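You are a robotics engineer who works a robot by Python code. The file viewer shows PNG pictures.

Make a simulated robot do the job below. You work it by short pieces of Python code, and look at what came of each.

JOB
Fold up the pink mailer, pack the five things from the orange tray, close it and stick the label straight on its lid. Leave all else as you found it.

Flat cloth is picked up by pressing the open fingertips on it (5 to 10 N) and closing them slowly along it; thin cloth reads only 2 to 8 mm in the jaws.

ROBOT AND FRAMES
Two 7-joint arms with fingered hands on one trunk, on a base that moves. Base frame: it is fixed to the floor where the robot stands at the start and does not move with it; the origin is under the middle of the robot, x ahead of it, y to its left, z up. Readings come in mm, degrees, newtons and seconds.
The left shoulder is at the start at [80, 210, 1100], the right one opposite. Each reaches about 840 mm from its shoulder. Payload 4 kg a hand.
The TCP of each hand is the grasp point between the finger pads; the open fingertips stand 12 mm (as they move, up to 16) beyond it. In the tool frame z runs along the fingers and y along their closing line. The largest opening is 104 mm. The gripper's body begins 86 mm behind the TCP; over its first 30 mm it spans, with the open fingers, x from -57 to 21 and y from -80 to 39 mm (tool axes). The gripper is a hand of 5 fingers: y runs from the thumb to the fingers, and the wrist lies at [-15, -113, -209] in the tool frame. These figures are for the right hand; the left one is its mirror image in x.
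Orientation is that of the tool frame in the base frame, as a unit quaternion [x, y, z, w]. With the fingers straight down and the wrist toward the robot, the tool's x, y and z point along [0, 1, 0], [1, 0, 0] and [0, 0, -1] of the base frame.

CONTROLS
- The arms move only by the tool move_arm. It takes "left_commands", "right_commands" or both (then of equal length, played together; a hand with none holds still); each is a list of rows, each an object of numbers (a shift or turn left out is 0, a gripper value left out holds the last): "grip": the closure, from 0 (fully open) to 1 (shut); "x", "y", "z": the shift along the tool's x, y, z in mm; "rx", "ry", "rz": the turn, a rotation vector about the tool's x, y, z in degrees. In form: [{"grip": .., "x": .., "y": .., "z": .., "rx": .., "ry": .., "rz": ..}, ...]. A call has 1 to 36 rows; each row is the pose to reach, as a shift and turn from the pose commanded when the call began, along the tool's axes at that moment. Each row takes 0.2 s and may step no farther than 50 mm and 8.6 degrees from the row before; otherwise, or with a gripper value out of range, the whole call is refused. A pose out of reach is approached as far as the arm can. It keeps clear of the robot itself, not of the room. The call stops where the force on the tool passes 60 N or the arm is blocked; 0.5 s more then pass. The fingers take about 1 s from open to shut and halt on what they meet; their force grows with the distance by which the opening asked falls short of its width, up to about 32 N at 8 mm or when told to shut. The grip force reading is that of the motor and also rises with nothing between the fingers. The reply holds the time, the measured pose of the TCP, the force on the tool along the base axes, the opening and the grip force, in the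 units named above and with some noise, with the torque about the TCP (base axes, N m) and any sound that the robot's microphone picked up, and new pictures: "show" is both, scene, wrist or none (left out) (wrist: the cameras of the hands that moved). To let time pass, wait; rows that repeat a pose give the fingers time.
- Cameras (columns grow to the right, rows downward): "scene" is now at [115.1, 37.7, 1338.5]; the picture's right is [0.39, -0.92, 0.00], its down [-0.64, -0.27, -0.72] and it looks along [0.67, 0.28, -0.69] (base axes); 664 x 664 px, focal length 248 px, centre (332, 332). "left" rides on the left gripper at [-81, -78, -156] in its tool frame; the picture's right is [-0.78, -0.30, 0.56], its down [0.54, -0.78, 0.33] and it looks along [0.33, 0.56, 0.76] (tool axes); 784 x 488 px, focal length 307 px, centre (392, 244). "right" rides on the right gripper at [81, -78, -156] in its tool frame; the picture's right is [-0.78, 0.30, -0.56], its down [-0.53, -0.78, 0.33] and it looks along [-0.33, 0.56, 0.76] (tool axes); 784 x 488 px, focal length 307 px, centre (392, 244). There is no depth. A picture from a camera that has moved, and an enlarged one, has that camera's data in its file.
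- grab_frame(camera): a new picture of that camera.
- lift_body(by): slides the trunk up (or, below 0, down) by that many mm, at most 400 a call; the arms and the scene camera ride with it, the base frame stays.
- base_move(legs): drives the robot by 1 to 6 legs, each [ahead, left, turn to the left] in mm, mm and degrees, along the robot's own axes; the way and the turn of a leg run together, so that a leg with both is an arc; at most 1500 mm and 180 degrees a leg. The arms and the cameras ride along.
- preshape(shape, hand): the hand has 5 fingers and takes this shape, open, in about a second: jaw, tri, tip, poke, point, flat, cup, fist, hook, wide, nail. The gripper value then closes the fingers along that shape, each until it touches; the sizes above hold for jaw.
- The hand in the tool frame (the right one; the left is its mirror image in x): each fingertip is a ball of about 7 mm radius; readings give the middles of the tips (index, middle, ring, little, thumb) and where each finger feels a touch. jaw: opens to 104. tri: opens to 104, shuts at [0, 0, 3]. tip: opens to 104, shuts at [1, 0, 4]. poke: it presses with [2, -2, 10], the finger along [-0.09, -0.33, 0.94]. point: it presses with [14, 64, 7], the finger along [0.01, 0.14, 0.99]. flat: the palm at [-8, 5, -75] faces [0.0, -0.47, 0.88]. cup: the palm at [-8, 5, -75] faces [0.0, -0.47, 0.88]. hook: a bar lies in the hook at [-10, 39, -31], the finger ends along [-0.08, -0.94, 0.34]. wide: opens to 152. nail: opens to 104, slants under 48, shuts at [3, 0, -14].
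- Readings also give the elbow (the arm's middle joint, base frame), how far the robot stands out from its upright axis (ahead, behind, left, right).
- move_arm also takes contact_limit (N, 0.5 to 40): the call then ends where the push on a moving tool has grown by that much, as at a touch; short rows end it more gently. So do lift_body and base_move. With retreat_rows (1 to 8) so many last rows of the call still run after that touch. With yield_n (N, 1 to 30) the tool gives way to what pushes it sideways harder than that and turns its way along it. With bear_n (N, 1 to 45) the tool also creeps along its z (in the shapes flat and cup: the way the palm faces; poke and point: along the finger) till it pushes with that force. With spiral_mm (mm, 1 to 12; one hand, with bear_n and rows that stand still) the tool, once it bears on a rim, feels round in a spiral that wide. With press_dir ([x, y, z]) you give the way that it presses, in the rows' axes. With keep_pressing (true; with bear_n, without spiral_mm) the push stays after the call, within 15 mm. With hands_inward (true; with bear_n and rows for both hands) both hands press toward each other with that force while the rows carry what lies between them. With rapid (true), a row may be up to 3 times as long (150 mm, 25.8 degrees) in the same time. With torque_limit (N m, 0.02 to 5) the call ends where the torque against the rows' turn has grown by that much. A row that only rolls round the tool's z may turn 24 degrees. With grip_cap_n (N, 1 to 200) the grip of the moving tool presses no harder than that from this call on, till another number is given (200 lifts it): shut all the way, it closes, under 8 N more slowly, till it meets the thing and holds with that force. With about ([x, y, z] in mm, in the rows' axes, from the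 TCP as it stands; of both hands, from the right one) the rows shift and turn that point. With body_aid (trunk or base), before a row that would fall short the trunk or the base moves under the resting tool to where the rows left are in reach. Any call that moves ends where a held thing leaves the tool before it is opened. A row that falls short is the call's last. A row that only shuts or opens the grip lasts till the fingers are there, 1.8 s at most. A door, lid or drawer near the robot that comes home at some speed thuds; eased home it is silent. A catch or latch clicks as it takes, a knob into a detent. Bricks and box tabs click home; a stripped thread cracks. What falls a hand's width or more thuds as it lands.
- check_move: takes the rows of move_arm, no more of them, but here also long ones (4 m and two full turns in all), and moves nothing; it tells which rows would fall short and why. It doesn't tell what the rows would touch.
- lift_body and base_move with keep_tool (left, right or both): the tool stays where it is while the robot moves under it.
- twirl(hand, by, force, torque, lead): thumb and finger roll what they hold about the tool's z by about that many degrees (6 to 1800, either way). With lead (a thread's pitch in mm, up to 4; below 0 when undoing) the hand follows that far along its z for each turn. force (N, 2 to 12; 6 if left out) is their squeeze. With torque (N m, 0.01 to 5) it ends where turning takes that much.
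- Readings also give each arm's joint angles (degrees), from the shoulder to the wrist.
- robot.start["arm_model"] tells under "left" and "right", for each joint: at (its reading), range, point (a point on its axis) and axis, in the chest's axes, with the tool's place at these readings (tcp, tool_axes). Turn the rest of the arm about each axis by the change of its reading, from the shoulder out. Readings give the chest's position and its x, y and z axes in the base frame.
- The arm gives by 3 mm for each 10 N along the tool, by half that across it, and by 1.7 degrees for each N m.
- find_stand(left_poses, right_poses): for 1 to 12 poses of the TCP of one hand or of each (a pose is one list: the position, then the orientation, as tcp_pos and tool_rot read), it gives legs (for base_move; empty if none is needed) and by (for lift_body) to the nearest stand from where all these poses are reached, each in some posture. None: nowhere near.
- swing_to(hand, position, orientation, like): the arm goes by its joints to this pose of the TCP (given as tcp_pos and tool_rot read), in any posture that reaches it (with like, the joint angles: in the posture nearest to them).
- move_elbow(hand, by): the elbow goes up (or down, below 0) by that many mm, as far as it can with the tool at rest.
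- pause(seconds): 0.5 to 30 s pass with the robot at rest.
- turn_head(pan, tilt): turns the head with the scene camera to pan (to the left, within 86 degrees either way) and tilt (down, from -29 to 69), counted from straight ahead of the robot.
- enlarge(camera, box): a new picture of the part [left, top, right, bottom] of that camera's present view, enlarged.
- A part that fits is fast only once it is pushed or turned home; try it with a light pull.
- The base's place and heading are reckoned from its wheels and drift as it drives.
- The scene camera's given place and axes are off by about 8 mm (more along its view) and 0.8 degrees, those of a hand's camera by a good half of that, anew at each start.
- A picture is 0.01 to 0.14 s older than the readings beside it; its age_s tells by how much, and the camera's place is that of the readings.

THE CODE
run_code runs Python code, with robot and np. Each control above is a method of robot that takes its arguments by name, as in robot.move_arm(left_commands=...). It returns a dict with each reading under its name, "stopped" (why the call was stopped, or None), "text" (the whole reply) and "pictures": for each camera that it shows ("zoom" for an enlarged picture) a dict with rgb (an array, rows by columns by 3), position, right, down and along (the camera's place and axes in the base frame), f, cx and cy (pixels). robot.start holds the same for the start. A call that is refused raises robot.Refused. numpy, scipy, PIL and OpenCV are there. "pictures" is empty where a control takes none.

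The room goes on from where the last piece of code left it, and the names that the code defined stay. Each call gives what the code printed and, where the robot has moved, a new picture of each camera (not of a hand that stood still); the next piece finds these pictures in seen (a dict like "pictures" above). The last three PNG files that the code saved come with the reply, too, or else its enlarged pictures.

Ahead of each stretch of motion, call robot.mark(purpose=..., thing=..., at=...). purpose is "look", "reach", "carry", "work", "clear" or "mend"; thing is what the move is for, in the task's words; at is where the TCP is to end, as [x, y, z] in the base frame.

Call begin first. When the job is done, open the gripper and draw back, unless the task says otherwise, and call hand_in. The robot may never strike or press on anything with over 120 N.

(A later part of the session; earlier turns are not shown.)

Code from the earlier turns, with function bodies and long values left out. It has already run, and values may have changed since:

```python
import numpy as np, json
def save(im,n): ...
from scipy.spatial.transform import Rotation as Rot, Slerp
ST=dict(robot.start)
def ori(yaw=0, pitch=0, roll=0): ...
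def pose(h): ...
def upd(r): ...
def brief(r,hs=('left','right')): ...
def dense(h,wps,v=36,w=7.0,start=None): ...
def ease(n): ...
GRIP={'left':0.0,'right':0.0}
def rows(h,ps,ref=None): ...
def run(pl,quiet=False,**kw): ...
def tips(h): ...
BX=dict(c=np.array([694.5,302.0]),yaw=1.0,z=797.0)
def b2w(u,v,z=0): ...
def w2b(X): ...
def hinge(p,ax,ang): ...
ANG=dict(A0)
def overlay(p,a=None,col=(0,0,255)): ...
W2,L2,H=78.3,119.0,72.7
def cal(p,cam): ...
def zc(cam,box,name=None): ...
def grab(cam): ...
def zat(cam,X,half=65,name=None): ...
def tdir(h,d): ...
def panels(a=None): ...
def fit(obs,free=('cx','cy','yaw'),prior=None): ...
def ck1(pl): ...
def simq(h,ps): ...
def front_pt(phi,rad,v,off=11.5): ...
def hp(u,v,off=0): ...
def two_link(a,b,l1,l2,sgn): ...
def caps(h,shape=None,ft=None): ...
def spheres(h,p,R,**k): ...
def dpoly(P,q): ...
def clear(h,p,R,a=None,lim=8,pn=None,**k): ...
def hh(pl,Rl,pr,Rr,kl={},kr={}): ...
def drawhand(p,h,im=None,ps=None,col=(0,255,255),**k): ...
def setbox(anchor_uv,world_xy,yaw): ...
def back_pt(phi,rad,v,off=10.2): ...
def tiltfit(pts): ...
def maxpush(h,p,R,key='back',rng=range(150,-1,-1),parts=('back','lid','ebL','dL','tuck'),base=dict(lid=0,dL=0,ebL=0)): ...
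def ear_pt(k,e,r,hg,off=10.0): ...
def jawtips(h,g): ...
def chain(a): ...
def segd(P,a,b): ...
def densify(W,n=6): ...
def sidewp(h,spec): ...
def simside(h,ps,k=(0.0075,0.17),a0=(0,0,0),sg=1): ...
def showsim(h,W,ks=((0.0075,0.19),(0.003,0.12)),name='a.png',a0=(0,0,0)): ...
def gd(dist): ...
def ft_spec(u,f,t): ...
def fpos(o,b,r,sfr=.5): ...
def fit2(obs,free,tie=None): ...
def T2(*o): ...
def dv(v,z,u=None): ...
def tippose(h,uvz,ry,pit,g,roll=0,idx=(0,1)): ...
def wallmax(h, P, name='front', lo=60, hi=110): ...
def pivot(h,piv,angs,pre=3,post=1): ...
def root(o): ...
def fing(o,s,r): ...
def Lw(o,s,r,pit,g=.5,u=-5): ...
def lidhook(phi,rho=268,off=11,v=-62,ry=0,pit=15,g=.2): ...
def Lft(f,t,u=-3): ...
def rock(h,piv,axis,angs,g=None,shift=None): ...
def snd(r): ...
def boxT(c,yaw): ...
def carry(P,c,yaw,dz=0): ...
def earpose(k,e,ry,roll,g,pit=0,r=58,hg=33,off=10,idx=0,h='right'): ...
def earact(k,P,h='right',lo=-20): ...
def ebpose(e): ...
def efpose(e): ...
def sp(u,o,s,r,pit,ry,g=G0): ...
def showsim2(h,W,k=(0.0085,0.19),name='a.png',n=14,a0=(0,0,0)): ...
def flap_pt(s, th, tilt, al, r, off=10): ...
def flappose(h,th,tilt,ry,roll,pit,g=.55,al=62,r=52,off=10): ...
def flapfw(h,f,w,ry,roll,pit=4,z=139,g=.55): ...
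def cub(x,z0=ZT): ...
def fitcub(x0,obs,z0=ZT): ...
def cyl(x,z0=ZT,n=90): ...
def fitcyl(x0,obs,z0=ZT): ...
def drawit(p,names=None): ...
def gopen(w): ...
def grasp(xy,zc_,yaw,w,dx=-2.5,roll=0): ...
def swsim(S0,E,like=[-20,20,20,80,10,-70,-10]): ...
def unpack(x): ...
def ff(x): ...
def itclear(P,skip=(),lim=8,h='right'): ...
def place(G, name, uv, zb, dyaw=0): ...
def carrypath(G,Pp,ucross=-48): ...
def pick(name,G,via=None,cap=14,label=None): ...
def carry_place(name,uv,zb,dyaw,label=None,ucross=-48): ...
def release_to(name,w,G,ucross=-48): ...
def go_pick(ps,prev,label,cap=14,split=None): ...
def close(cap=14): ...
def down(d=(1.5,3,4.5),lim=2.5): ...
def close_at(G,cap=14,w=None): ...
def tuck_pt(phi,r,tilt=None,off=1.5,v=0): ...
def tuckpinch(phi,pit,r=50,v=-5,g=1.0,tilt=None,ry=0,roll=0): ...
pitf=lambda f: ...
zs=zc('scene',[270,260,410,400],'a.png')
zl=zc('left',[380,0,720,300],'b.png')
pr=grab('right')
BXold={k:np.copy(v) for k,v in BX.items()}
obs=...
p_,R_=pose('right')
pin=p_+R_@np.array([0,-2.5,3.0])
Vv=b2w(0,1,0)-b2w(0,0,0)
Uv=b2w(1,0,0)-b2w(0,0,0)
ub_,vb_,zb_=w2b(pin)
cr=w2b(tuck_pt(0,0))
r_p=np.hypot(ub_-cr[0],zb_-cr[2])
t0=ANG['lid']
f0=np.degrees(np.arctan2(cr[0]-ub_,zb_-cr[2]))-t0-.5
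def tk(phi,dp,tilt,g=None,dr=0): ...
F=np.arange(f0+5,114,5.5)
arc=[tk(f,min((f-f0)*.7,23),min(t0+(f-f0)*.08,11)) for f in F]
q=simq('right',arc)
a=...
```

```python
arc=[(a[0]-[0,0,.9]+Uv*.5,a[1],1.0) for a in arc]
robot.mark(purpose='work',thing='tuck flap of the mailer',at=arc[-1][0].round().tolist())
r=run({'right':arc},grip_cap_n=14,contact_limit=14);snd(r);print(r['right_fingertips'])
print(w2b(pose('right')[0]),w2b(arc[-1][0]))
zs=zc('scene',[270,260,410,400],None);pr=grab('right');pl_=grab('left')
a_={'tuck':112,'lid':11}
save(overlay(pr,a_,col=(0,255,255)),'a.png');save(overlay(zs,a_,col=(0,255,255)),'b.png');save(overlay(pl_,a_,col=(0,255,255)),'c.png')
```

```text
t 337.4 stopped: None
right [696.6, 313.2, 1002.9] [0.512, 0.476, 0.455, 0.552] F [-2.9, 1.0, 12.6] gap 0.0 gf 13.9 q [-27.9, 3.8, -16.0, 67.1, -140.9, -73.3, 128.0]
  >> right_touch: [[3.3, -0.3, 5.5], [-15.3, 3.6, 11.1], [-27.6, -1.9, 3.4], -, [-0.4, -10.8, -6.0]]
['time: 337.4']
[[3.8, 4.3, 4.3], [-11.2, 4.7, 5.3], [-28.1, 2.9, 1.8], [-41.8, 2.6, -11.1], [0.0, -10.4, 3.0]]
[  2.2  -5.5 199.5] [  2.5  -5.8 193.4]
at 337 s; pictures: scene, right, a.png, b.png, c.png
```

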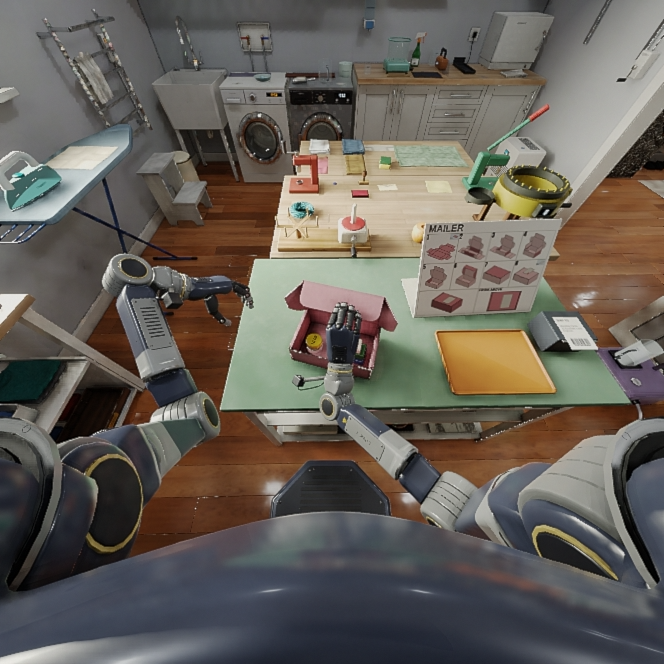

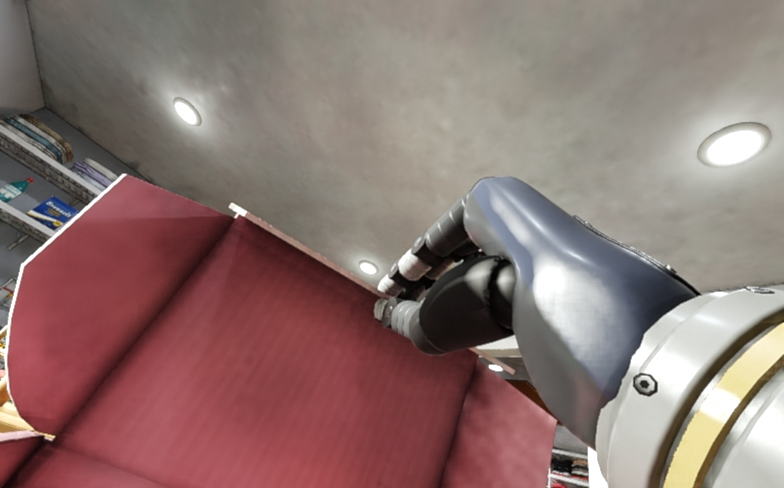

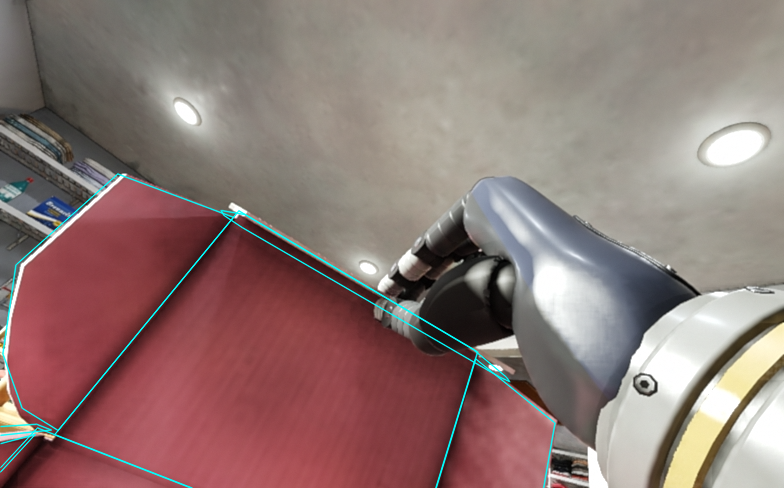

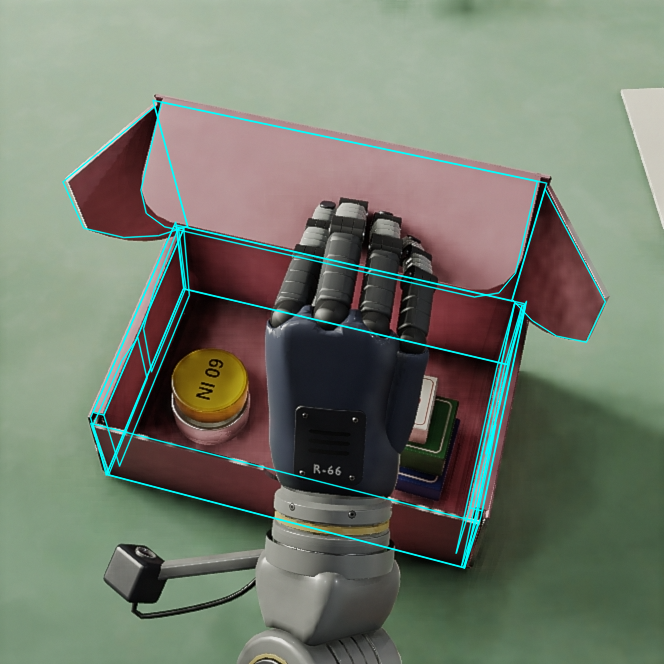

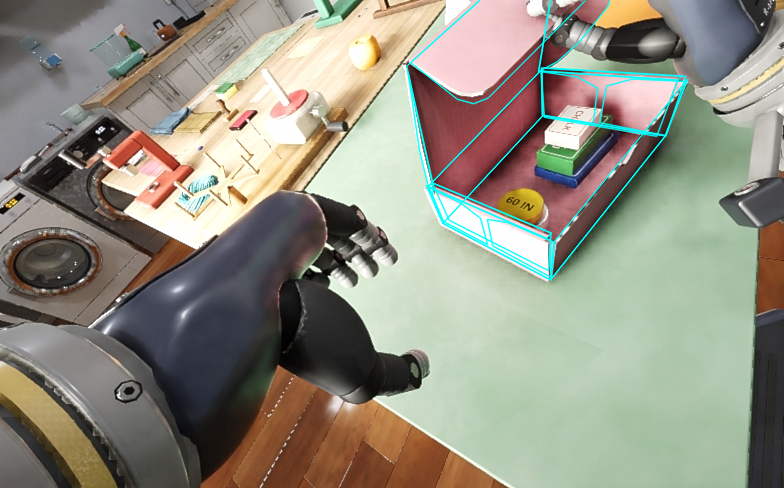

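```python
ANG['tuck']=106;ANG['lid']=10.5
def lid_pt(al,v,off,tilt):
    ub=W2+73.5;T=hinge([W2,0,0],[0,-1,0],ANG['back'])@hinge([ub,0,0],[0,-1,0],tilt)
    return b2w(*(T@np.array([ub+al,v,-off,1]))[:3])
def Vax(): return b2w(0,1,0)-b2w(0,0,0)
def Uax(): return b2w(1,0,0)-b2w(0,0,0)
def corner(h,tilt,psi,pit,roll,g,al,r,th=93,rot=None,off=10):
    s=1 if h=='left' else -1;rot=tilt if rot is None else rot
    R_=Rot.from_rotvec(-Vax()*np.radians(rot)).as_matrix()@ori(BX['yaw']-s*psi,pit,-s*roll)
    return (flap_pt(s,th,tilt,al,r,off)-R_@jawtips(h,g)[4],R_,g)
def dist(h,P,pn,ft=None,mid=True):
    N,Q,Rd=spheres(h,P[0],P[1],ft=jawtips(h,P[2]) if ft is None else ft);N=np.array(N);o={}
    for nm,q in pn.items():
        n=np.cross(q[1]-q[0],q[2]-q[0]);n/=np.linalg.norm(n)
        # shift to the board's middle (outward, away from the box's centre line)
        cin=b2w(0,0,120) if nm not in('tuck',) else lid_pt(100,0,-30,TT)
        n*=np.sign((q.mean(0)-cin)@n)
        d=dpoly(Q,q+1.5*n)-Rd-1.5
        o[nm]={k:float(d[N==k].min()) for k in set(N)}
    return o
def lidc(X,tilt):
    o=lid_pt(0,0,0,tilt);return np.array([(X-o)@(lid_pt(1,0,0,tilt)-o),(X-o)@Vax(),(X-o)@(lid_pt(0,0,1,tilt)-o)])
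TT=0
pn=panels({'lid':0,'tuck':56,'dL':93,'dR':93});pn={k:pn[k] for k in('lid','tuck','dL')}
from scipy.optimize import brentq
res=[]
for psi in (30,40,50,60):
  for pit in (10,18,26,34):
    for roll in (-15,0,15):
      for al in (95,105):
        def f(g):
            d=dist('left',corner('left',0,psi,pit,roll,g,al,42),{'lid':pn['lid']})['lid'];P=corner('left',0,psi,pit,roll,g,al,42)
            return lidc(P[0]+P[1]@jawtips('left',g)[0],0)[2]-10.2
        try: g=brentq(f,0,.8)
        except Exception: continue
        P=corner('left',0,psi,pit,roll,g,al,42);d=dist('left',P,pn);ix=lidc(P[0]+P[1]@jawtips('left',g)[0],0)
        mn=lambda D,sk=():min((round(v,1),k) for k,v in D.items() if k not in sk)
        if ix[0]<141: print(psi,pit,roll,al,'g',round(g,2),'idx',ix.round(),'lid',mn(d['lid']),'flap',mn(d['dL'],('t4',)),'tuck',mn(d['tuck']))
```

```text
30 10 -15 95 g 0.5 idx [104.  77.  10.] lid (-10.3, np.str_('f0')) flap (-3.3, np.str_('th2')) tuck (-18.0, np.str_('thenar'))
30 10 -15 105 g 0.5 idx [114.  77.  10.] lid (-5.5, np.str_('f0')) flap (-2.0, np.str_('th2')) tuck (-15.3, np.str_('thenar'))
30 10 0 95 g 0.52 idx [105.  80.  10.] lid (-3.4, np.str_('f0')) flap (2.5, np.str_('th2')) tuck (-5.1, np.str_('thenar'))
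30 10 0 105 g 0.52 idx [115.  80.  10.] lid (0.0, np.str_('t0')) flap (2.6, np.str_('th2')) tuck (-2.6, np.str_('thenar'))
30 10 15 95 g 0.53 idx [106.  84.  10.] lid (0.0, np.str_('t0')) flap (7.2, np.str_('th2')) tuck (3.0, np.str_('f0'))
30 10 15 105 g 0.53 idx [116.  84.  10.] lid (0.0, np.str_('t0')) flap (7.2, np.str_('th2')) tuck (5.6, np.str_('f0'))
30 18 -15 95 g 0.47 idx [114.  74.  10.] lid (-9.1, np.str_('f0')) flap (-1.6, np.str_('th2')) tuck (-10.1, np.str_('f0'))
30 18 -15 105 g 0.47 idx [124.  74.  10.] lid (-5.0, np.str_('f0')) flap (-0.9, np.str_('th2')) tuck (-5.8, np.str_('thenar'))
30 18 0 95 g 0.5 idx [115.  80.  10.] lid (-3.8, np.str_('f0')) flap (3.9, np.str_('th2')) tuck (-4.3, np.str_('f0'))
30 18 0 105 g 0.5 idx [125.  80.  10.] lid (-0.0, np.str_('f0')) flap (3.9, np.str_('th2')) tuck (0.0, np.str_('f0'))
30 18 15 95 g 0.53 idx [115.  86.  10.] lid (0.0, np.str_('f0')) flap (8.3, np.str_('th2')) tuck (0.2, np.str_('f0'))
30 18 15 105 g 0.53 idx [125.  86.  10.] lid (0.0, np.str_('t0')) flap (8.3, np.str_('th2')) tuck (3.9, np.str_('f0'))
30 26 -15 95 g 0.41 idx [125.  71.  10.] lid (-8.0, np.str_('f0')) flap (-0.3, np.str_('th2')) tuck (-8.1, np.str_('f0'))
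30 26 -15 105 g 0.41 idx [135.  71.  10.] lid (-3.7, np.str_('t0')) flap (-0.0, np.str_('th2')) tuck (-4.2, np.str_('f0'))
30 26 0 95 g 0.46 idx [125.  80.  10.] lid (-3.4, np.str_('f0')) flap (4.8, np.str_('th2')) tuck (-3.8, np.str_('f0'))
30 26 0 105 g 0.46 idx [135.  80.  10.] lid (0.0, np.str_('t0')) flap (4.8, np.str_('th2')) tuck (1.9, np.str_('f0'))
30 26 15 95 g 0.51 idx [124.  89.  10.] lid (-0.6, np.str_('f0')) flap (8.8, np.str_('f1')) tuck (-0.3, np.str_('f0'))
30 26 15 105 g 0.51 idx [134.  89.  10.] lid (0.0, np.str_('t0')) flap (9.2, np.str_('th2')) tuck (3.8, np.str_('f0'))
30 34 -15 95 g 0.33 idx [138.  67.  10.] lid (-5.5, np.str_('t0')) flap (0.3, np.str_('th2')) tuck (-5.3, np.str_('palm'))
30 34 0 95 g 0.41 idx [137.  80.  10.] lid (-3.5, np.str_('t0')) flap (5.3, np.str_('th2')) tuck (-2.9, np.str_('t0'))
30 34 15 95 g 0.47 idx [133.  92.  10.] lid (0.0, np.str_('t0')) flap (7.0, np.str_('f1')) tuck (0.3, np.str_('f0'))
40 10 -15 95 g 0.4 idx [105.  61.  10.] lid (-6.7, np.str_('f0')) flap (-3.4, np.str_('th2')) tuck (-19.0, np.str_('thenar'))
40 10 -15 105 g 0.4 idx [115.  61.  10.] lid (-4.2, np.str_('f0')) flap (-2.2, np.str_('th2')) tuck (-16.3, np.str_('thenar'))
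40 10 0 95 g 0.42 idx [107.  66.  10.] lid (0.0, np.str_('t0')) flap (2.3, np.str_('th2')) tuck (-8.1, np.str_('thenar'))
40 10 0 105 g 0.42 idx [117.  66.  10.] lid (0.0, np.str_('t0')) flap (2.4, np.str_('th2')) tuck (-5.7, np.str_('thenar'))
40 10 15 95 g 0.45 idx [108.  70.  10.] lid (0.0, np.str_('t0')) flap (7.0, np.str_('th2')) tuck (9.3, np.str_('f0'))
40 10 15 105 g 0.45 idx [118.  70.  10.] lid (0.0, np.str_('t0')) flap (7.0, np.str_('th2')) tuck (8.1, np.str_('f0'))
40 18 -15 95 g 0.35 idx [117.  58.  10.] lid (-8.9, np.str_('f0')) flap (-1.8, np.str_('th2')) tuck (-9.3, np.str_('thenar'))
40 18 -15 105 g 0.35 idx [127.  58.  10.] lid (-5.9, np.str_('f0')) flap (-1.1, np.str_('th2')) tuck (-7.8, np.str_('thenar'))
40 18 0 95 g 0.4 idx [118.  66.  10.] lid (-2.1, np.str_('f0')) flap (3.9, np.str_('th2')) tuck (-0.8, np.str_('f0'))
40 18 0 105 g 0.4 idx [128.  66.  10.] lid (-1.7, np.str_('f0')) flap (3.9, np.str_('th2')) tuck (-0.9, np.str_('f0'))
40 18 15 95 g 0.45 idx [117.  73.  10.] lid (0.0, np.str_('t0')) flap (8.6, np.str_('th2')) tuck (4.9, np.str_('f0'))
40 18 15 105 g 0.45 idx [127.  73.  10.] lid (0.0, np.str_('t0')) flap (8.6, np.str_('th2')) tuck (3.4, np.str_('f0'))
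40 26 -15 95 g 0.27 idx [131.  53.  10.] lid (-8.5, np.str_('f0')) flap (-0.8, np.str_('th2')) tuck (-8.3, np.str_('f0'))
40 26 -15 105 g 0.27 idx [141.  53.  10.] lid (-2.9, np.str_('t0')) flap (-0.5, np.str_('th2')) tuck (-3.3, np.str_('t0'))
40 26 0 95 g 0.36 idx [130.  66.  10.] lid (-4.3, np.str_('f0')) flap (5.0, np.str_('th2')) tuck (-3.8, np.str_('f0'))
40 26 0 105 g 0.36 idx [140.  66.  10.] lid (-1.0, np.str_('t0')) flap (5.0, np.str_('th2')) tuck (-0.8, np.str_('t0'))
40 26 15 95 g 0.43 idx [127.  77.  10.] lid (-0.1, np.str_('f0')) flap (9.9, np.str_('th2')) tuck (1.0, np.str_('f0'))
40 26 15 105 g 0.43 idx [137.  77.  10.] lid (0.0, np.str_('t0')) flap (9.9, np.str_('th2')) tuck (1.5, np.str_('t0'))
40 34 15 95 g 0.4 idx [137.  80.  10.] lid (-0.9, np.str_('t0')) flap (10.6, np.str_('th2')) tuck (-0.3, np.str_('t0'))
50 10 -15 95 g 0.23 idx [108.  40.  10.] lid (-9.8, np.str_('f0')) flap (-6.5, np.str_('th2')) tuck (-20.1, np.str_('thenar'))
50 10 -15 105 g 0.23 idx [118.  40.  10.] lid (-8.3, np.str_('f0')) flap (-4.7, np.str_('th2')) tuck (-18.0, np.str_('thenar'))
50 10 0 95 g 0.27 idx [109.  46.  10.] lid (-1.4, np.str_('f0')) flap (-0.6, np.str_('th2')) tuck (-12.7, np.str_('thenar'))
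50 10 0 105 g 0.27 idx [119.  46.  10.] lid (-1.2, np.str_('f0')) flap (-0.2, np.str_('th2')) tuck (-10.6, np.str_('thenar'))
50 10 15 95 g 0.32 idx [110.  52.  10.] lid (0.0, np.str_('t0')) flap (4.3, np.str_('th2')) tuck (2.6, np.str_('thenar'))
50 10 15 105 g 0.32 idx [120.  52.  10.] lid (0.0, np.str_('t0')) flap (4.3, np.str_('th2')) tuck (3.4, np.str_('thenar'))
50 18 -15 95 g 0.15 idx [123.  34.  10.] lid (-9.2, np.str_('f0')) flap (-5.6, np.str_('th2')) tuck (-13.7, np.str_('thenar'))
50 18 -15 105 g 0.15 idx [133.  34.  10.] lid (-6.5, np.str_('f0')) flap (-4.0, np.str_('th2')) tuck (-13.4, np.str_('thenar'))
50 18 0 95 g 0.25 idx [123.  46.  10.] lid (-4.1, np.str_('f0')) flap (1.6, np.str_('th2')) tuck (-5.8, np.str_('thenar'))
50 18 0 105 g 0.25 idx [133.  46.  10.] lid (-2.1, np.str_('f0')) flap (1.6, np.str_('th2')) tuck (-4.1, np.str_('thenar'))
50 18 15 95 g 0.33 idx [121.  56.  10.] lid (0.0, np.str_('t0')) flap (6.7, np.str_('th2')) tuck (3.7, np.str_('f0'))
50 18 15 105 g 0.33 idx [131.  56.  10.] lid (0.0, np.str_('t0')) flap (6.7, np.str_('th2')) tuck (2.5, np.str_('f0'))
50 26 -15 95 g 0.02 idx [140.  26.  10.] lid (-5.2, np.str_('t0')) flap (-5.3, np.str_('th2')) tuck (-7.4, np.str_('thenar'))
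50 26 0 95 g 0.2 idx [137.  46.  10.] lid (-2.9, np.str_('t0')) flap (2.9, np.str_('th2')) tuck (-2.3, np.str_('t0'))
50 26 15 95 g 0.32 idx [132.  61.  10.] lid (-0.0, np.str_('f0')) flap (8.6, np.str_('th2')) tuck (0.4, np.str_('f0'))
60 10 15 95 g 0.08 idx [113.  24.  10.] lid (0.0, np.str_('t0')) flap (-3.6, np.str_('th2')) tuck (-10.7, np.str_('thenar'))
60 10 15 105 g 0.08 idx [123.  24.  10.] lid (0.0, np.str_('t0')) flap (-2.4, np.str_('th2')) tuck (-7.9, np.str_('thenar'))
60 18 15 95 g 0.12 idx [127.  31.  10.] lid (-0.0, np.str_('t0')) flap (1.6, np.str_('th2')) tuck (-0.6, np.str_('thenar'))
60 18 15 105 g 0.12 idx [137.  31.  10.] lid (-0.0, np.str_('t0')) flap (1.6, np.str_('th2')) tuck (0.1, np.str_('thenar'))
60 26 15 95 g 0.13 idx [140.  38.  10.] lid (0.0, np.str_('t0')) flap (4.5, np.str_('th2')) tuck (1.0, np.str_('t0'))
at 337 s; pictures: none, as the robot has not moved
```

```python
CP=dict(psi=35,pit=14,roll=18,al=103,r=42)
def gcorner(th=93,offi=10.2):
    def f(g):
        P=corner('left',0,CP['psi'],CP['pit'],CP['roll'],g,CP['al'],CP['r'],th)
        return lidc(P[0]+P[1]@jawtips('left',g)[0],0)[2]-offi
    return brentq(f,0,.8)
gc=gcorner();print(gc)
def cor(h,tilt,th=93,rot=None,off=10,r=None,g=None): return corner(h,tilt,CP['psi'],CP['pit'],CP['roll'],g or gc,CP['al'],r or CP['r'],th,rot,off)
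P=cor('left',0);d=dist('left',P,pn);print({k:min((round(v,1),str(n)) for n,v in D.items() if n not in('t4','t0')) for k,D in d.items()},lidc(P[0]+P[1]@jawtips('left',gc)[0],0))
# right: follow the tuck back, open, withdraw, go round
p_,R_=pose('right');cr=w2b(tuck_pt(0,0));pin=w2b(p_+R_@np.array([0,-2.5,3.0]));r_p=np.hypot(pin[0]-cr[0],pin[2]-cr[2]);print('r',r_p,'phi',np.degrees(np.arctan2(cr[0]-pin[0],pin[2]-cr[2]))-11)
vb_=pin[1]
def tk(phi,dp,tilt,g=None,dr=0):
    Rn=Rot.from_rotvec(-Vax()*np.radians(dp)).as_matrix()@R_
    return (tuck_pt(phi,r_p+dr,tilt,v=vb_)-Rn@np.array([0,-2.5,3.0]),Rn,g)
back=[tk(100,0,10.5),tk(92,-2,10),tk(83,-6,9),tk(74,-12,7.5),tk(68,-17,6.5)]
for a in back: print(w2b(a[0]).round())
rel=tk(64,-20,5.5,.55);wd=tk(62,-27,5,.5,38)
preR=cor('right',4,44,off=16);preL=cor('left',4,45,off=16)
print('pre',w2b(preR[0]).round(),w2b(preL[0]).round(),'wd',w2b(wd[0]).round())
sl=Slerp([0,1],Rot.from_matrix([wd[1],preR[1]]))
WR=[wd,(b2w(-25,-75,285),sl(.35).as_matrix(),gc),(b2w(20,-165,262),sl(.75).as_matrix(),gc),(preR[0]+b2w(2,-16,22)-b2w(0,0,0),preR[1],gc),preR]
L_,fn=dense('right',WR,32,7,start=rel[:2]);GRIP['right']=.55;L_,fn=dense('right',WR,32,7,start=rel[:2]);n=int(L_+2.5)
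psR=back+[rel]+[fn(t) for t in ease(n)]
pl_,Rl_=pose('left');sl=Slerp([0,1],Rot.from_matrix([Rl_,preL[1]]))
WL=[(b2w(30,222,180),sl(.6).as_matrix(),gc),(preL[0]+b2w(2,30,2)-b2w(0,0,0),preL[1],gc),preL]
L2_,fl=dense('left',WL,32,7);m=14
psL=[(pl_,Rl_,None)]*(len(psR)-m)+[fl(t) for t in ease(m)]
print(len(psR),ck1({'left':psL,'right':psR}))
a_={'lid':4,'tuck':56};qR=simq('right',psR);qL=simq('left',psL)
for i,(a,b) in enumerate(zip(psR,psL)):
    if i>5: print(i,w2b(a[0]).round(),qR[i],clear('right',a[0],a[1],a_,lim=12,ft=jawtips('right',a[2])),'|',w2b(b[0]).round(),clear('left',b[0],b[1],a_,lim=12,ft=jawtips('left',gc)),hh(b[0],b[1],a[0],a[1])[2])
tl=[4,12,20,28,36,44,52,58]
XR=psR+[cor('right',t,rot=min(t,46)) for t in tl];XL=psL+[cor('left',t,rot=min(t,46)) for t in tl]
qR=simq('right',XR);qL=simq('left',XL)
for i in range(-len(tl),0): print(tl[i],qR[i],qL[i],hh(*XL[i][:2],*XR[i][:2]),w2b(XR[i][0]+XR[i][1]@[-15,-113,-209]).round())
```

```text
0.502691658046409
{'lid': (5.1, 'f0'), 'tuck': (5.4, 'f0'), 'dL': (9.1, 'th2')} [119.43555165  79.75737122  10.2       ]
r 51.028031512101265 phi 105.91655461695134
[ -2.  -6. 206.]
[ -3.  -6. 213.]
[ -1.  -6. 223.]
[  4.  -6. 233.]
[  8.  -6. 240.]
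pre [  80. -136.  188.] [ 79. 136. 188.] wd [-20.  -6. 261.]
19 every row is in reach
6 [  1.  -4. 250.] [ -31.    0.  -18.   96. -105.  -55.   93.] [] | [-42. 253. 168.] [] 185
7 [-19.  -5. 260.] [-33.  -0. -19. 102. -97. -58.  84.] [] | [-25. 248. 170.] [] 183
8 [-28. -18. 271.] [-32.  -3. -19. 112. -85. -54.  72.] [] | [ -9. 243. 173.] [] 203
9 [-30. -44. 280.] [-28.  -7. -16. 122. -69. -48.  58.] [] | [  6. 236. 176.] [] 237
10 [-26. -72. 285.] [-25. -10.  -9. 130. -45. -45.  40.] [] | [ 20. 228. 178.] [] 271
11 [ -16. -101.  283.] [-21.  -9.   1. 134. -17. -47.  19.] [] | [ 33. 220. 181.] [] 296
12 [  -2. -134.  277.] [-15.  -5.  13. 134.  11. -56.  -1.] [] | [ 46. 210. 184.] [] 315
13 [  13. -160.  268.] [ -9.   3.  21. 130.  27. -69. -13.] [] | [ 60. 198. 186.] [] 325
14 [  26. -164.  257.] [ -7.  11.  23. 124.  31. -79. -17.] [] | [ 71. 185. 189.] [] 315
15 [  55. -159.  238.] [ -5.  18.  23. 114.  32. -83. -20.] [] | [ 79. 170. 190.] [] 289
16 [  80. -153.  216.] [ -3.  23.  23. 104.  32. -85. -23.] [] | [ 82. 155. 190.] [] 263
17 [  82. -145.  198.] [ -4.  22.  22. 102.  32. -83. -24.] [] | [ 80. 142. 189.] [] 241
18 [  80. -136.  188.] [ -6.  21.  22. 101.  32. -80. -24.] [('dR', 't4', 8), ('dR', 'th2', 10)] | [ 79. 136. 188.] [('dL', 't4', 8), ('dL', 'th2', 10)] 226
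4 [-11.  17.  20. 106.  29. -77. -18.] [  3.  39.   1.  72.  49. -84. -41.] ('f0', 'f0', 160) [ -48. -251.  342.]
12 [-13.   8.  19. 111.  31. -66. -21.] [  4.  31.   3.  80.  53. -81. -48.] ('f0', 'f0', 160) [ -84. -251.  322.]
20 [-15.  -2.  18. 114.  33. -53. -26.] [  4.  24.   5.  85.  58. -76. -56.] ('f0', 'f0', 160) [-117. -251.  297.]
28 [-17. -11.  16. 115.  37. -38. -34.] [  4.  17.   6.  88.  65. -72. -67.] ('f0', 'f0', 160) [-146. -251.  268.]
36 [-22. -18.  16. 113.  48. -22. -47.] [  5.  11.   8.  88.  74. -69. -80.] ('f0', 'f0', 160) [-171. -251.  234.]
44 [-52. -28.  30. 109.  70.   2. -66.] [  5.   7.   9.  86.  84. -67. -94.] ('f0', 'f0', 160) [-191. -251.  198.]
52 [-66. -33.  33. 106.  69.  15. -60.] [   5.    5.   10.   84.   87.  -67. -100.] ('f0', 'f0', 160) [-199. -251.  178.]
58 [-68. -34.  33. 104.  67.  19. -57.] [   5.    5.   10.   82.   88.  -68. -103.] ('f0', 'f0', 160) [-202. -251.  166.]
at 337 s; pictures: scene
```

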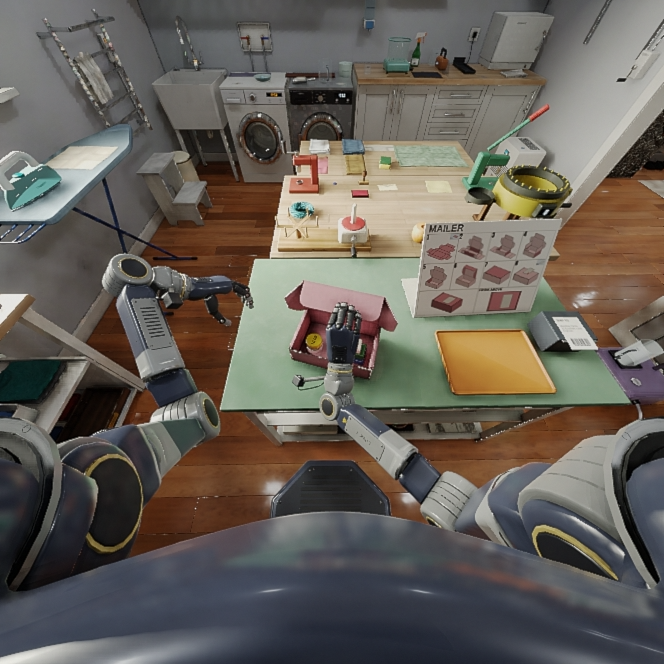

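```python
M2=(np.array([705.7,310.4,1059.2]),Rot.from_quat([0.623,0.555,0.364,0.414]).as_matrix())
BXn=dict(BX);BX.update({k:(v if k=='c' else float(v)) for k,v in BXold.items()});C2=tuckpinch(50,67,r=48.3,tilt=2.2);BX.update(BXn)
C3=(C2[0]+C2[1]@M2[1].T@(arc[-1][0]-M2[0]),C2[1]@M2[1].T@arc[-1][1])
print(C3[0]-p_,np.degrees(Rot.from_matrix(C3[1]@R_.T).as_rotvec()),BX)
def run2(pl,refs={},**kw):
    r=upd(robot.move_arm(**{h+'_commands':rows(h,ps,refs.get(h)) for h,ps in pl.items()},**kw))
    for h,ps in pl.items():
        if len(ps[-1])>2 and ps[-1][2] is not None: GRIP[h]=ps[-1][2]
    brief(r,list(pl));return r
t_=robot.check_move(left_commands=rows('left',psL),right_commands=rows('right',psR,C3))['text'];print(t_[:200]);assert 'every row' in t_
robot.mark(purpose='reach',thing='dust flaps and lid of the mailer',at=preR[0].round().tolist())
r=run2({'left':psL,'right':psR},{'right':C3});snd(r)
print(w2b(pose('right')[0]),w2b(preR[0]),w2b(pose('left')[0]),w2b(preL[0]))
```

```text
[ 1.90570019 -1.06121615 -7.45784361] [ 0.17581882  1.55422926 -0.09332626] {'c': array([696.02426671, 319.12551559]), 'yaw': np.float64(-15.760155536718447), 'z': 803.4}
every row is in reach
left fingertips at the last pose, as now bent (base frame): [[828.0, 397.0, 999.0], [841.0, 407.0, 996.0], [854.0, 418.0, 994.0], [866.0, 430.0, 1002.0], [785.0, 451.0, 978.0]]
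r
t 341.7 stopped: None
left [808.9, 426.2, 990.6] [0.919, 0.341, -0.077, 0.184] F [0.0, -0.2, -0.1] gap 50.9 gf 0.0 q [5.4, 44.1, 2.0, 63.7, 49.9, -84.2, -45.2]
right [736.1, 167.0, 991.3] [0.577, 0.791, 0.203, -0.022] F [-0.8, 0.6, 0.2] gap 51.3 gf 0.0 q [-6.4, 20.0, 23.5, 102.3, 32.3, -80.2, -24.2]
['time: 341.7']
[  79.9 -135.5  187.9] [  79.6 -136.3  188.5] [ 79.5 133.7 187.2] [ 78.9 135.9 188.4]
at 342 s; pictures: scene, right, left
```

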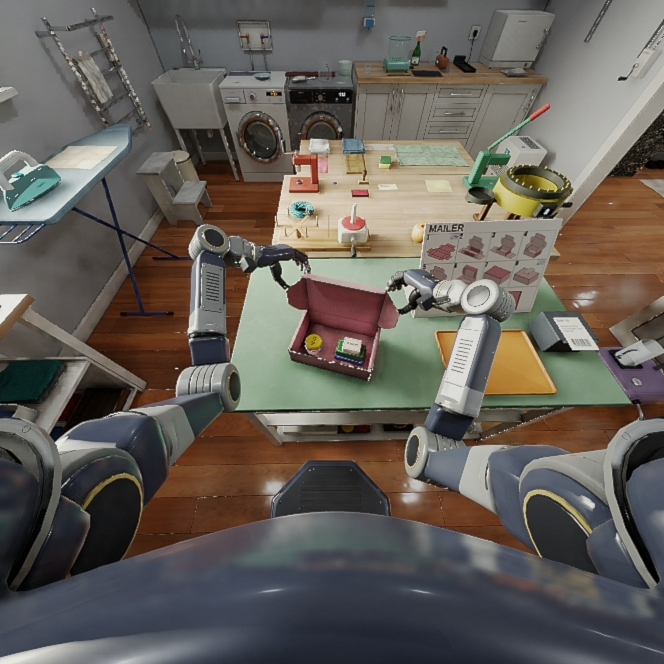

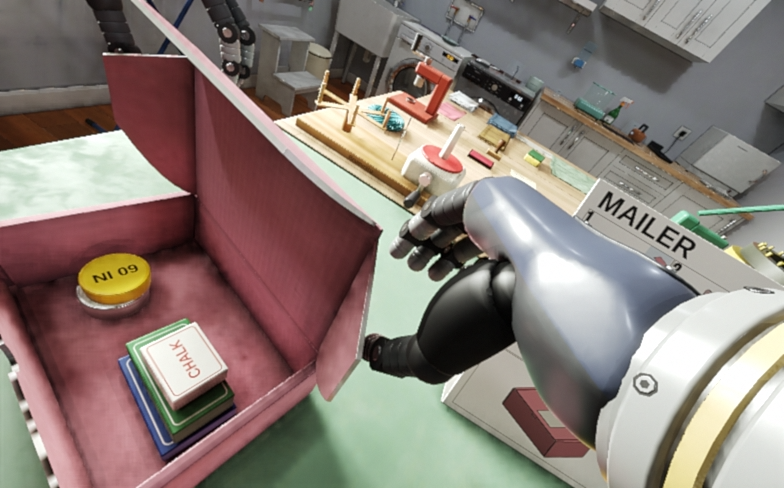

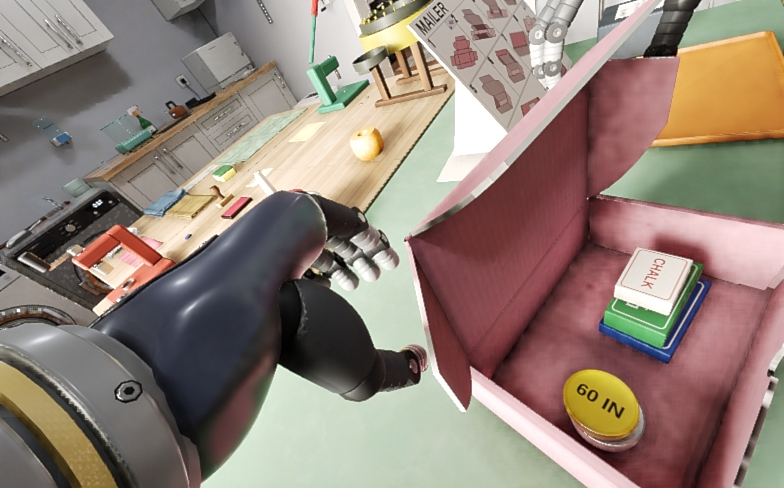

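```python
ANG.update(lid=3,tuck=54)
zs=zc('scene',[270,255,410,395],None);pr=grab('right');pl_=grab('left')
obs=[(pr,'lid',3,378,229),(pr,'lid',1,194,194),(pr,'lid',2,193,58),(pr,'dL',4,103,53),(pr,'dR',3,329,400),(pr,'dR',4,359,358),(pr,'base',2,195,243),
(pl_,'lid',2,409,239),(pl_,'lid',0,588,197),(pl_,'dR',4,679,58),(pl_,'dL',3,464,411),(pl_,'dL',4,432,364),(pl_,'base',1,589,241)]
fit(obs,free=('cx','cy','yaw','lid','dL','dR'))
save(overlay(pr,col=(0,255,255)),'a.png');save(overlay(zs,col=(0,255,255)),'b.png');save(overlay(pl_,col=(0,255,255)),'c.png')
```

```text
{'cx': 692.9, 'cy': 319.4, 'yaw': -15.1, 'lid': -1.0, 'dL': 46.5, 'dR': 46.1} res [1.9 3.8 5.1 2.7 1.2 0.8 6.7 1.6 1.2 1.8 1.3 4.7 3.5]
at 342 s; pictures: a.png, b.png, c.png
```

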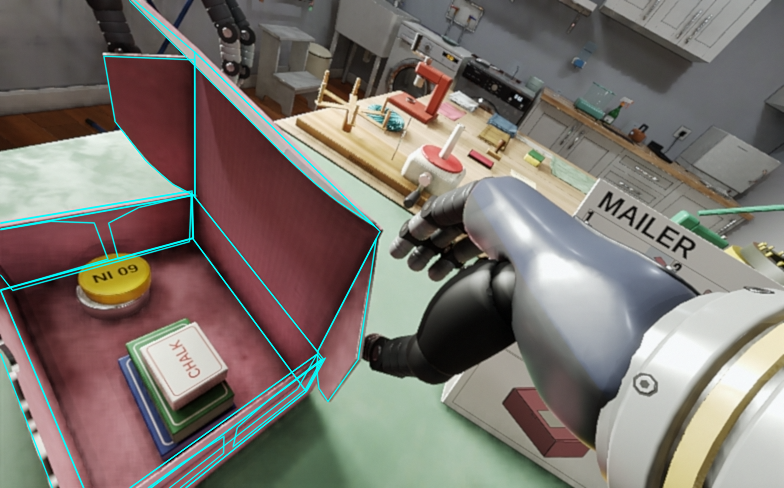

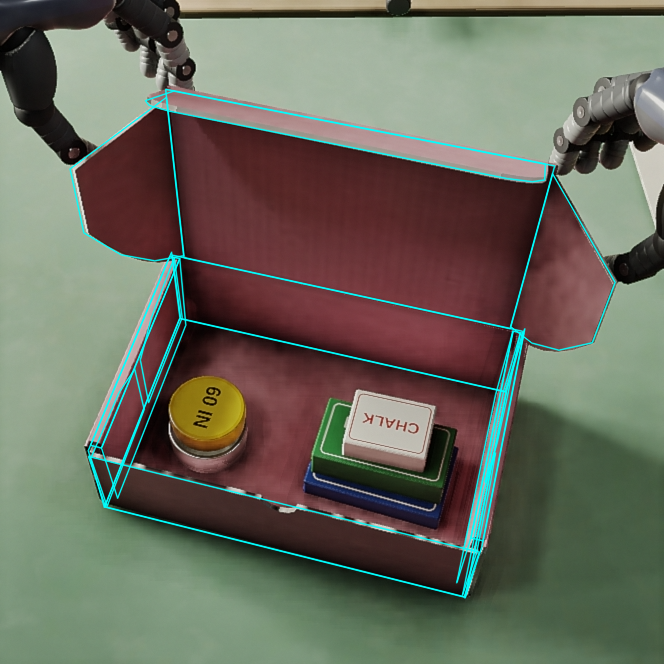

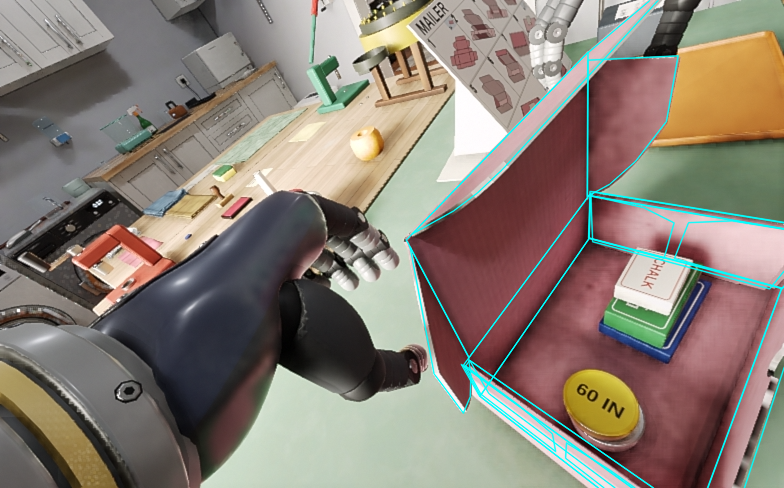

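```python
def rotf(t): return t if t<=22 else 22+10*(1-np.exp(-(t-22)/12))
def cor2(h,t,th=96,al=None,offi=10.0,g=None):
    g=g or gc;al=al or CP['al']
    f=lambda r:lidc((lambda P:P[0]+P[1]@jawtips(h,g)[0])(corner(h,t,CP['psi'],CP['pit'],CP['roll'],g,al,r,th,rotf(t))),t)[2]-offi
    r=brentq(f,10,70);return corner(h,t,CP['psi'],CP['pit'],CP['roll'],g,al,r,th,rotf(t)),r
for t in (0,10,20,30,40,50,57):
    P,r_=cor2('left',t);a_={'lid':t,'dL':96,'dR':96};TT=t;pn=panels(a_);d=dist('left',P,{k:pn[k] for k in('lid','tuck','dL','sL')})
    print(t,round(r_),lidc(P[0]+P[1]@jawtips('left',gc)[0],t).round(),{k:min((round(v,1),str(n)) for n,v in D.items() if k=='sL' or n not in('t4','t0')) for k,D in d.items()},w2b(P[0]+P[1]@jawtips('left',gc)[4]).round())
def seq(h):
    o=[cor(h,t,th,r=r,off=off) for t,th,r,off in [(0,50,42,11),(0,60,42,10),(.5,71,42,10),(1,82,41,10),(2,91,40.5,10)]]
    o+=[cor2(h,t)[0] for t in (4,7,10.5,14,17)]
    return [(a[0],a[1],None) for a in o]
SL,SR=seq('left'),seq('right');print(ck1({'left':SL,'right':SR}))
for a in SL: print(w2b(a[0]).round(),w2b(a[0]+a[1]@jawtips('left',gc)[0]).round())
```

```text
0 42 [119.  78.  10.] {'lid': (4.9, 'f0'), 'tuck': (5.2, 'f0'), 'dL': (9.4, 'th2'), 'sL': (92.9, 't4')} [ 34. 116. 176.]
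10 42 [119.  78.  10.] {'lid': (4.9, 'f0'), 'tuck': (5.2, 'f0'), 'dL': (9.4, 'th2'), 'sL': (83.8, 't4')} [ 17. 116. 167.]
20 42 [119.  78.  10.] {'lid': (4.9, 'f0'), 'tuck': (5.2, 'f0'), 'dL': (9.4, 'th2'), 'sL': (71.8, 't4')} [  2. 116. 155.]
30 43 [117.  77.  10.] {'lid': (5.7, 'f0'), 'tuck': (5.9, 'f0'), 'dL': (9.3, 'th2'), 'sL': (57.0, 't4')} [-12. 116. 140.]
40 44 [110.  77.  10.] {'lid': (8.5, 't1'), 'tuck': (9.5, 'f0'), 'dL': (9.0, 'th2'), 'sL': (39.6, 't4')} [-23. 115. 123.]
50 44 [101.  77.  10.] {'lid': (7.4, 't1'), 'tuck': (15.1, 'thenar'), 'dL': (8.7, 'th2'), 'sL': (21.0, 't4')} [-30. 115. 104.]
57 44 [95. 77. 10.] {'lid': (6.4, 't1'), 'tuck': (15.1, 'thenar'), 'dL': (8.4, 'th2'), 'sL': (8.0, 't4')} [-33. 115.  91.]
every row is in reach
[ 80. 130. 188.] [104. 107. 193.]
[ 74. 125. 188.] [ 98. 102. 193.]
[ 68. 118. 188.] [ 92.  95. 193.]
[ 64. 110. 188.] [ 88.  88. 193.]
[ 61. 104. 187.] [ 84.  81. 193.]
[ 55. 100. 186.] [ 78.  78. 193.]
[ 49. 100. 185.] [ 72.  78. 193.]
[ 42. 100. 183.] [ 65.  78. 193.]
[ 35. 100. 181.] [ 57.  78. 192.]
[ 30. 100. 178.] [ 51.  78. 190.]
at 342 s; pictures: scene
```

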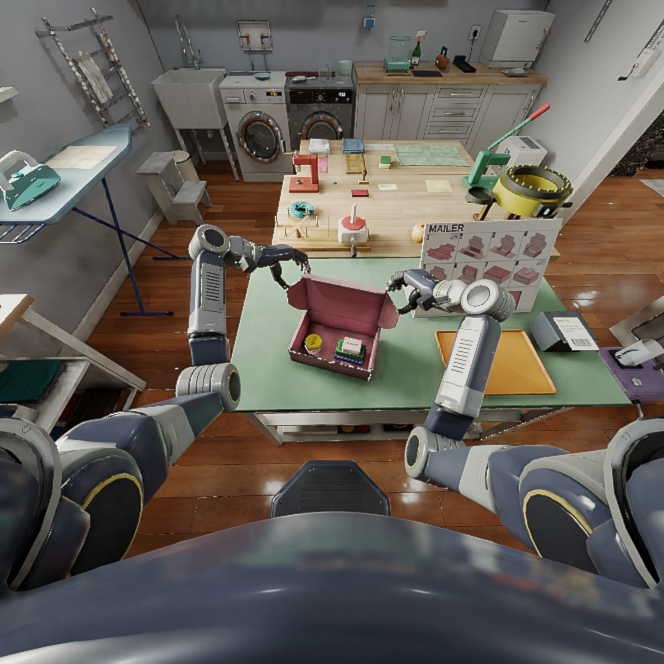

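```python
robot.mark(purpose='work',thing='dust flaps and lid of the mailer',at=SR[-1][0].round().tolist())
r=run2({'left':SL,'right':SR},contact_limit=14);snd(r)
print(w2b(pose('right')[0]),w2b(SR[-1][0]),w2b(pose('left')[0]),w2b(SL[-1][0]));print(r['left_fingertips'],r['right_fingertips'])
ANG.update(lid=17,dL=96,dR=96)
zs=zc('scene',[270,265,410,405],None);pr=grab('right');pl_=grab('left')
save(overlay(pr,col=(0,255,255)),'a.png');save(overlay(zs,col=(0,255,255)),'b.png');save(overlay(pl_,col=(0,255,255)),'c.png')
```

```text
t 345.1 stopped: None
left [747.7, 411.3, 984.8] [0.913, 0.321, 0.01, 0.25] F [0.6, 1.9, 1.7] gap 50.8 gf 0.0 q [4.0, 25.1, 4.0, 85.9, 55.6, -78.2, -51.3]
right [693.9, 212.9, 983.1] [0.547, 0.8, 0.236, 0.075] F [-0.9, -1.4, 1.3] gap 51.5 gf 0.1 q [-14.4, 1.3, 19.1, 114.4, 33.2, -59.1, -24.8]
  >> left_touch: [-, -, -, -, [-5.6, -29.3, 5.8]]
  >> right_touch: [-, -, -, -, [5.4, -30.1, 5.7]]
['time: 345.1']
[  28.8 -102.6  179.7] [  29.8 -100.5  178.5] [ 28.9 103.  181.4] [ 29.8 100.5 178.5]
[[-6.0, 33.0, 3.6], [12.0, 32.8, 3.5], [27.9, 34.0, -0.5], [42.2, 35.7, -12.0], [-0.7, -32.6, 3.3]] [[6.0, 33.1, 4.2], [-11.9, 33.3, 4.1], [-26.8, 32.7, 0.8], [-41.7, 36.4, -11.8], [-0.3, -32.8, 2.8]]
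at 345 s; pictures: scene, right, left, a.png, b.png, c.png
```

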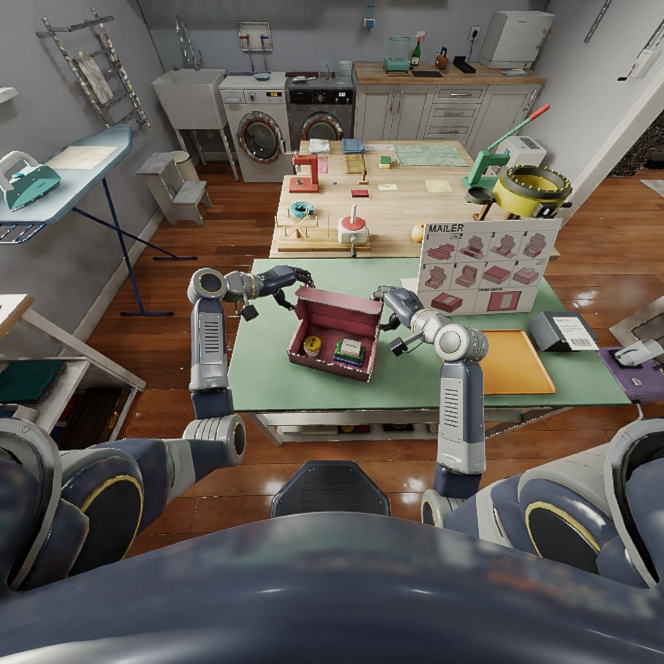

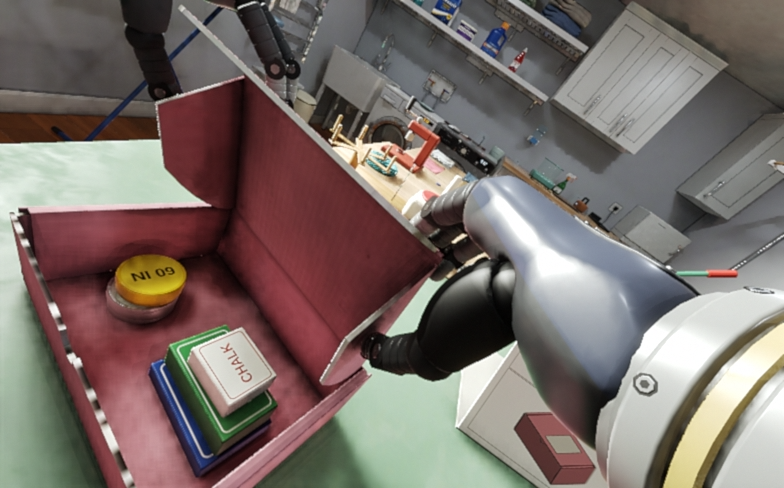

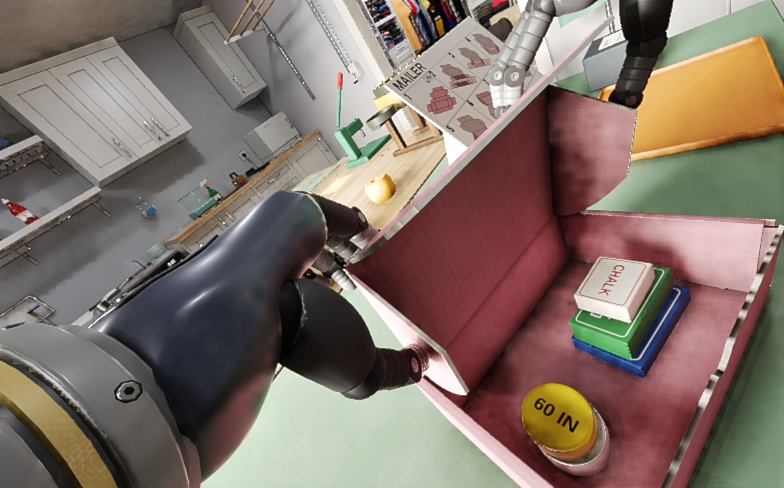

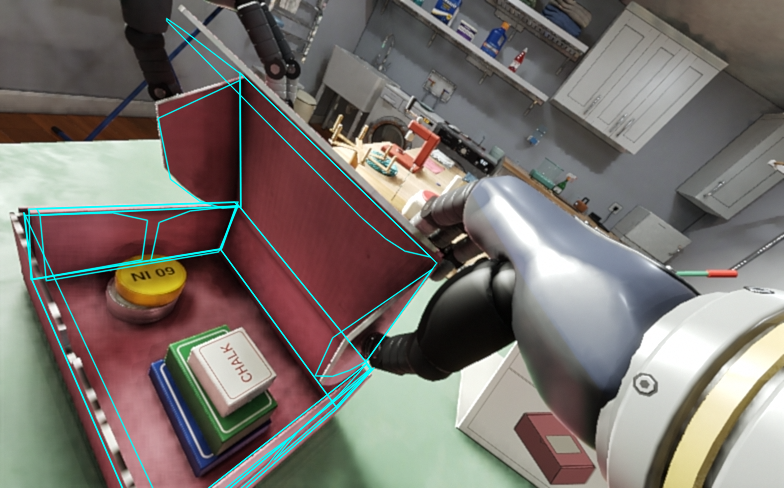

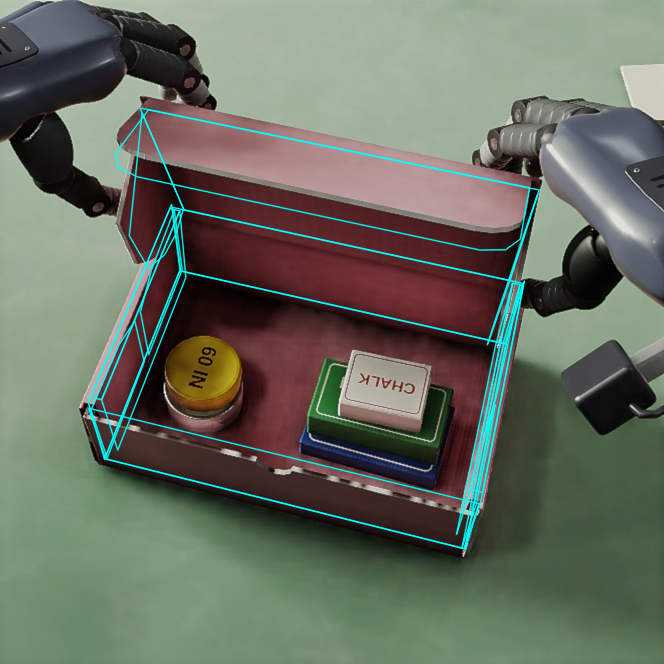

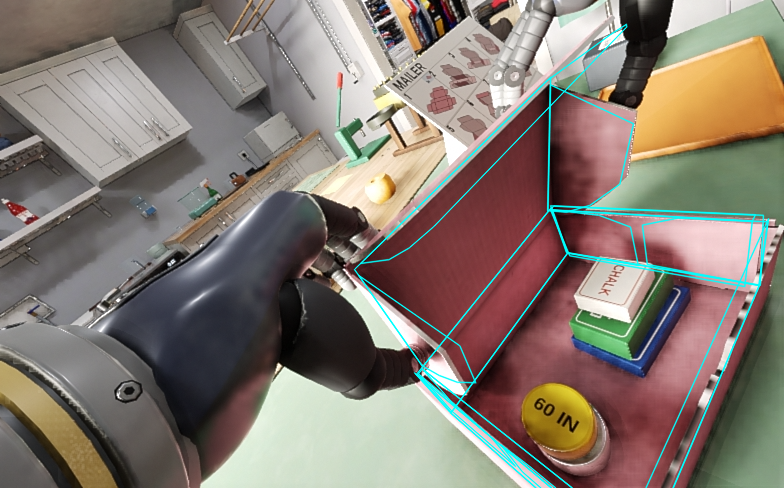

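```python
obs=[(pr,'lid',3,440,257),(pr,'lid',1,232,209),(pr,'lid',2,245,77),(pr,'dL',4,157,102),(pr,'dL',3,164,168),(pr,'dR',3,322,382),(pr,'dR',4,345,339),(pr,'base',2,218,252),(pr,'front',2,14,215),(pr,'tuck',4,182,9),
(pl_,'lid',2,348,265),(pl_,'lid',0,556,215),(pl_,'lid',3,549,86),(pl_,'dR',4,636,109),(pl_,'dR',3,629,174),(pl_,'dL',3,466,393),(pl_,'dL',4,446,351),(pl_,'base',1,574,259),(pl_,'front',3,779,227),(pl_,'tuck',5,611,20),
(zs,'front',1,100,463),(zs,'front',0,463,555),(zs,'lid',2,143,99),(zs,'lid',3,540,180),(zs,'dL',4,117,224),(zs,'dL',3,131,264)]
fit(obs,free=('cx','cy','yaw','lid','dL','dR','tuck'))
save(overlay(pr,col=(0,255,255)),'a.png');save(overlay(zs,col=(0,255,255)),'b.png');save(overlay(pl_,col=(0,255,255)),'c.png')
for h in('left','right'): print(h,[lidc(t,ANG['lid']).round(1) for t in tips(h)[[0,1,4]]])
```

```text
{'cx': 687.8, 'cy': 321.8, 'yaw': -15.5, 'lid': 13.2, 'dL': 89.0, 'dR': 89.1, 'tuck': 52.7} res [0.8 5.2 4.9 1.9 0.1 1.2 1.1 3.6 2.5 0.9 0.3 4.3 8.7 1.4 1.3 0.9 1.9 6.3
 4.8 1.7 1.4 2.5 1.1 1.  1.7 1.1]
left [array([122.7,  80.1,   7.2]), array([117.6,  94.3,  17. ]), array([103.4, 116.4, -44.1])]
right [array([120.1, -80.4,   7.7]), array([115.3, -94.1,  18. ]), array([ 101.6, -119. ,  -42.8])]
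at 345 s; pictures: a.png, b.png, c.png
```

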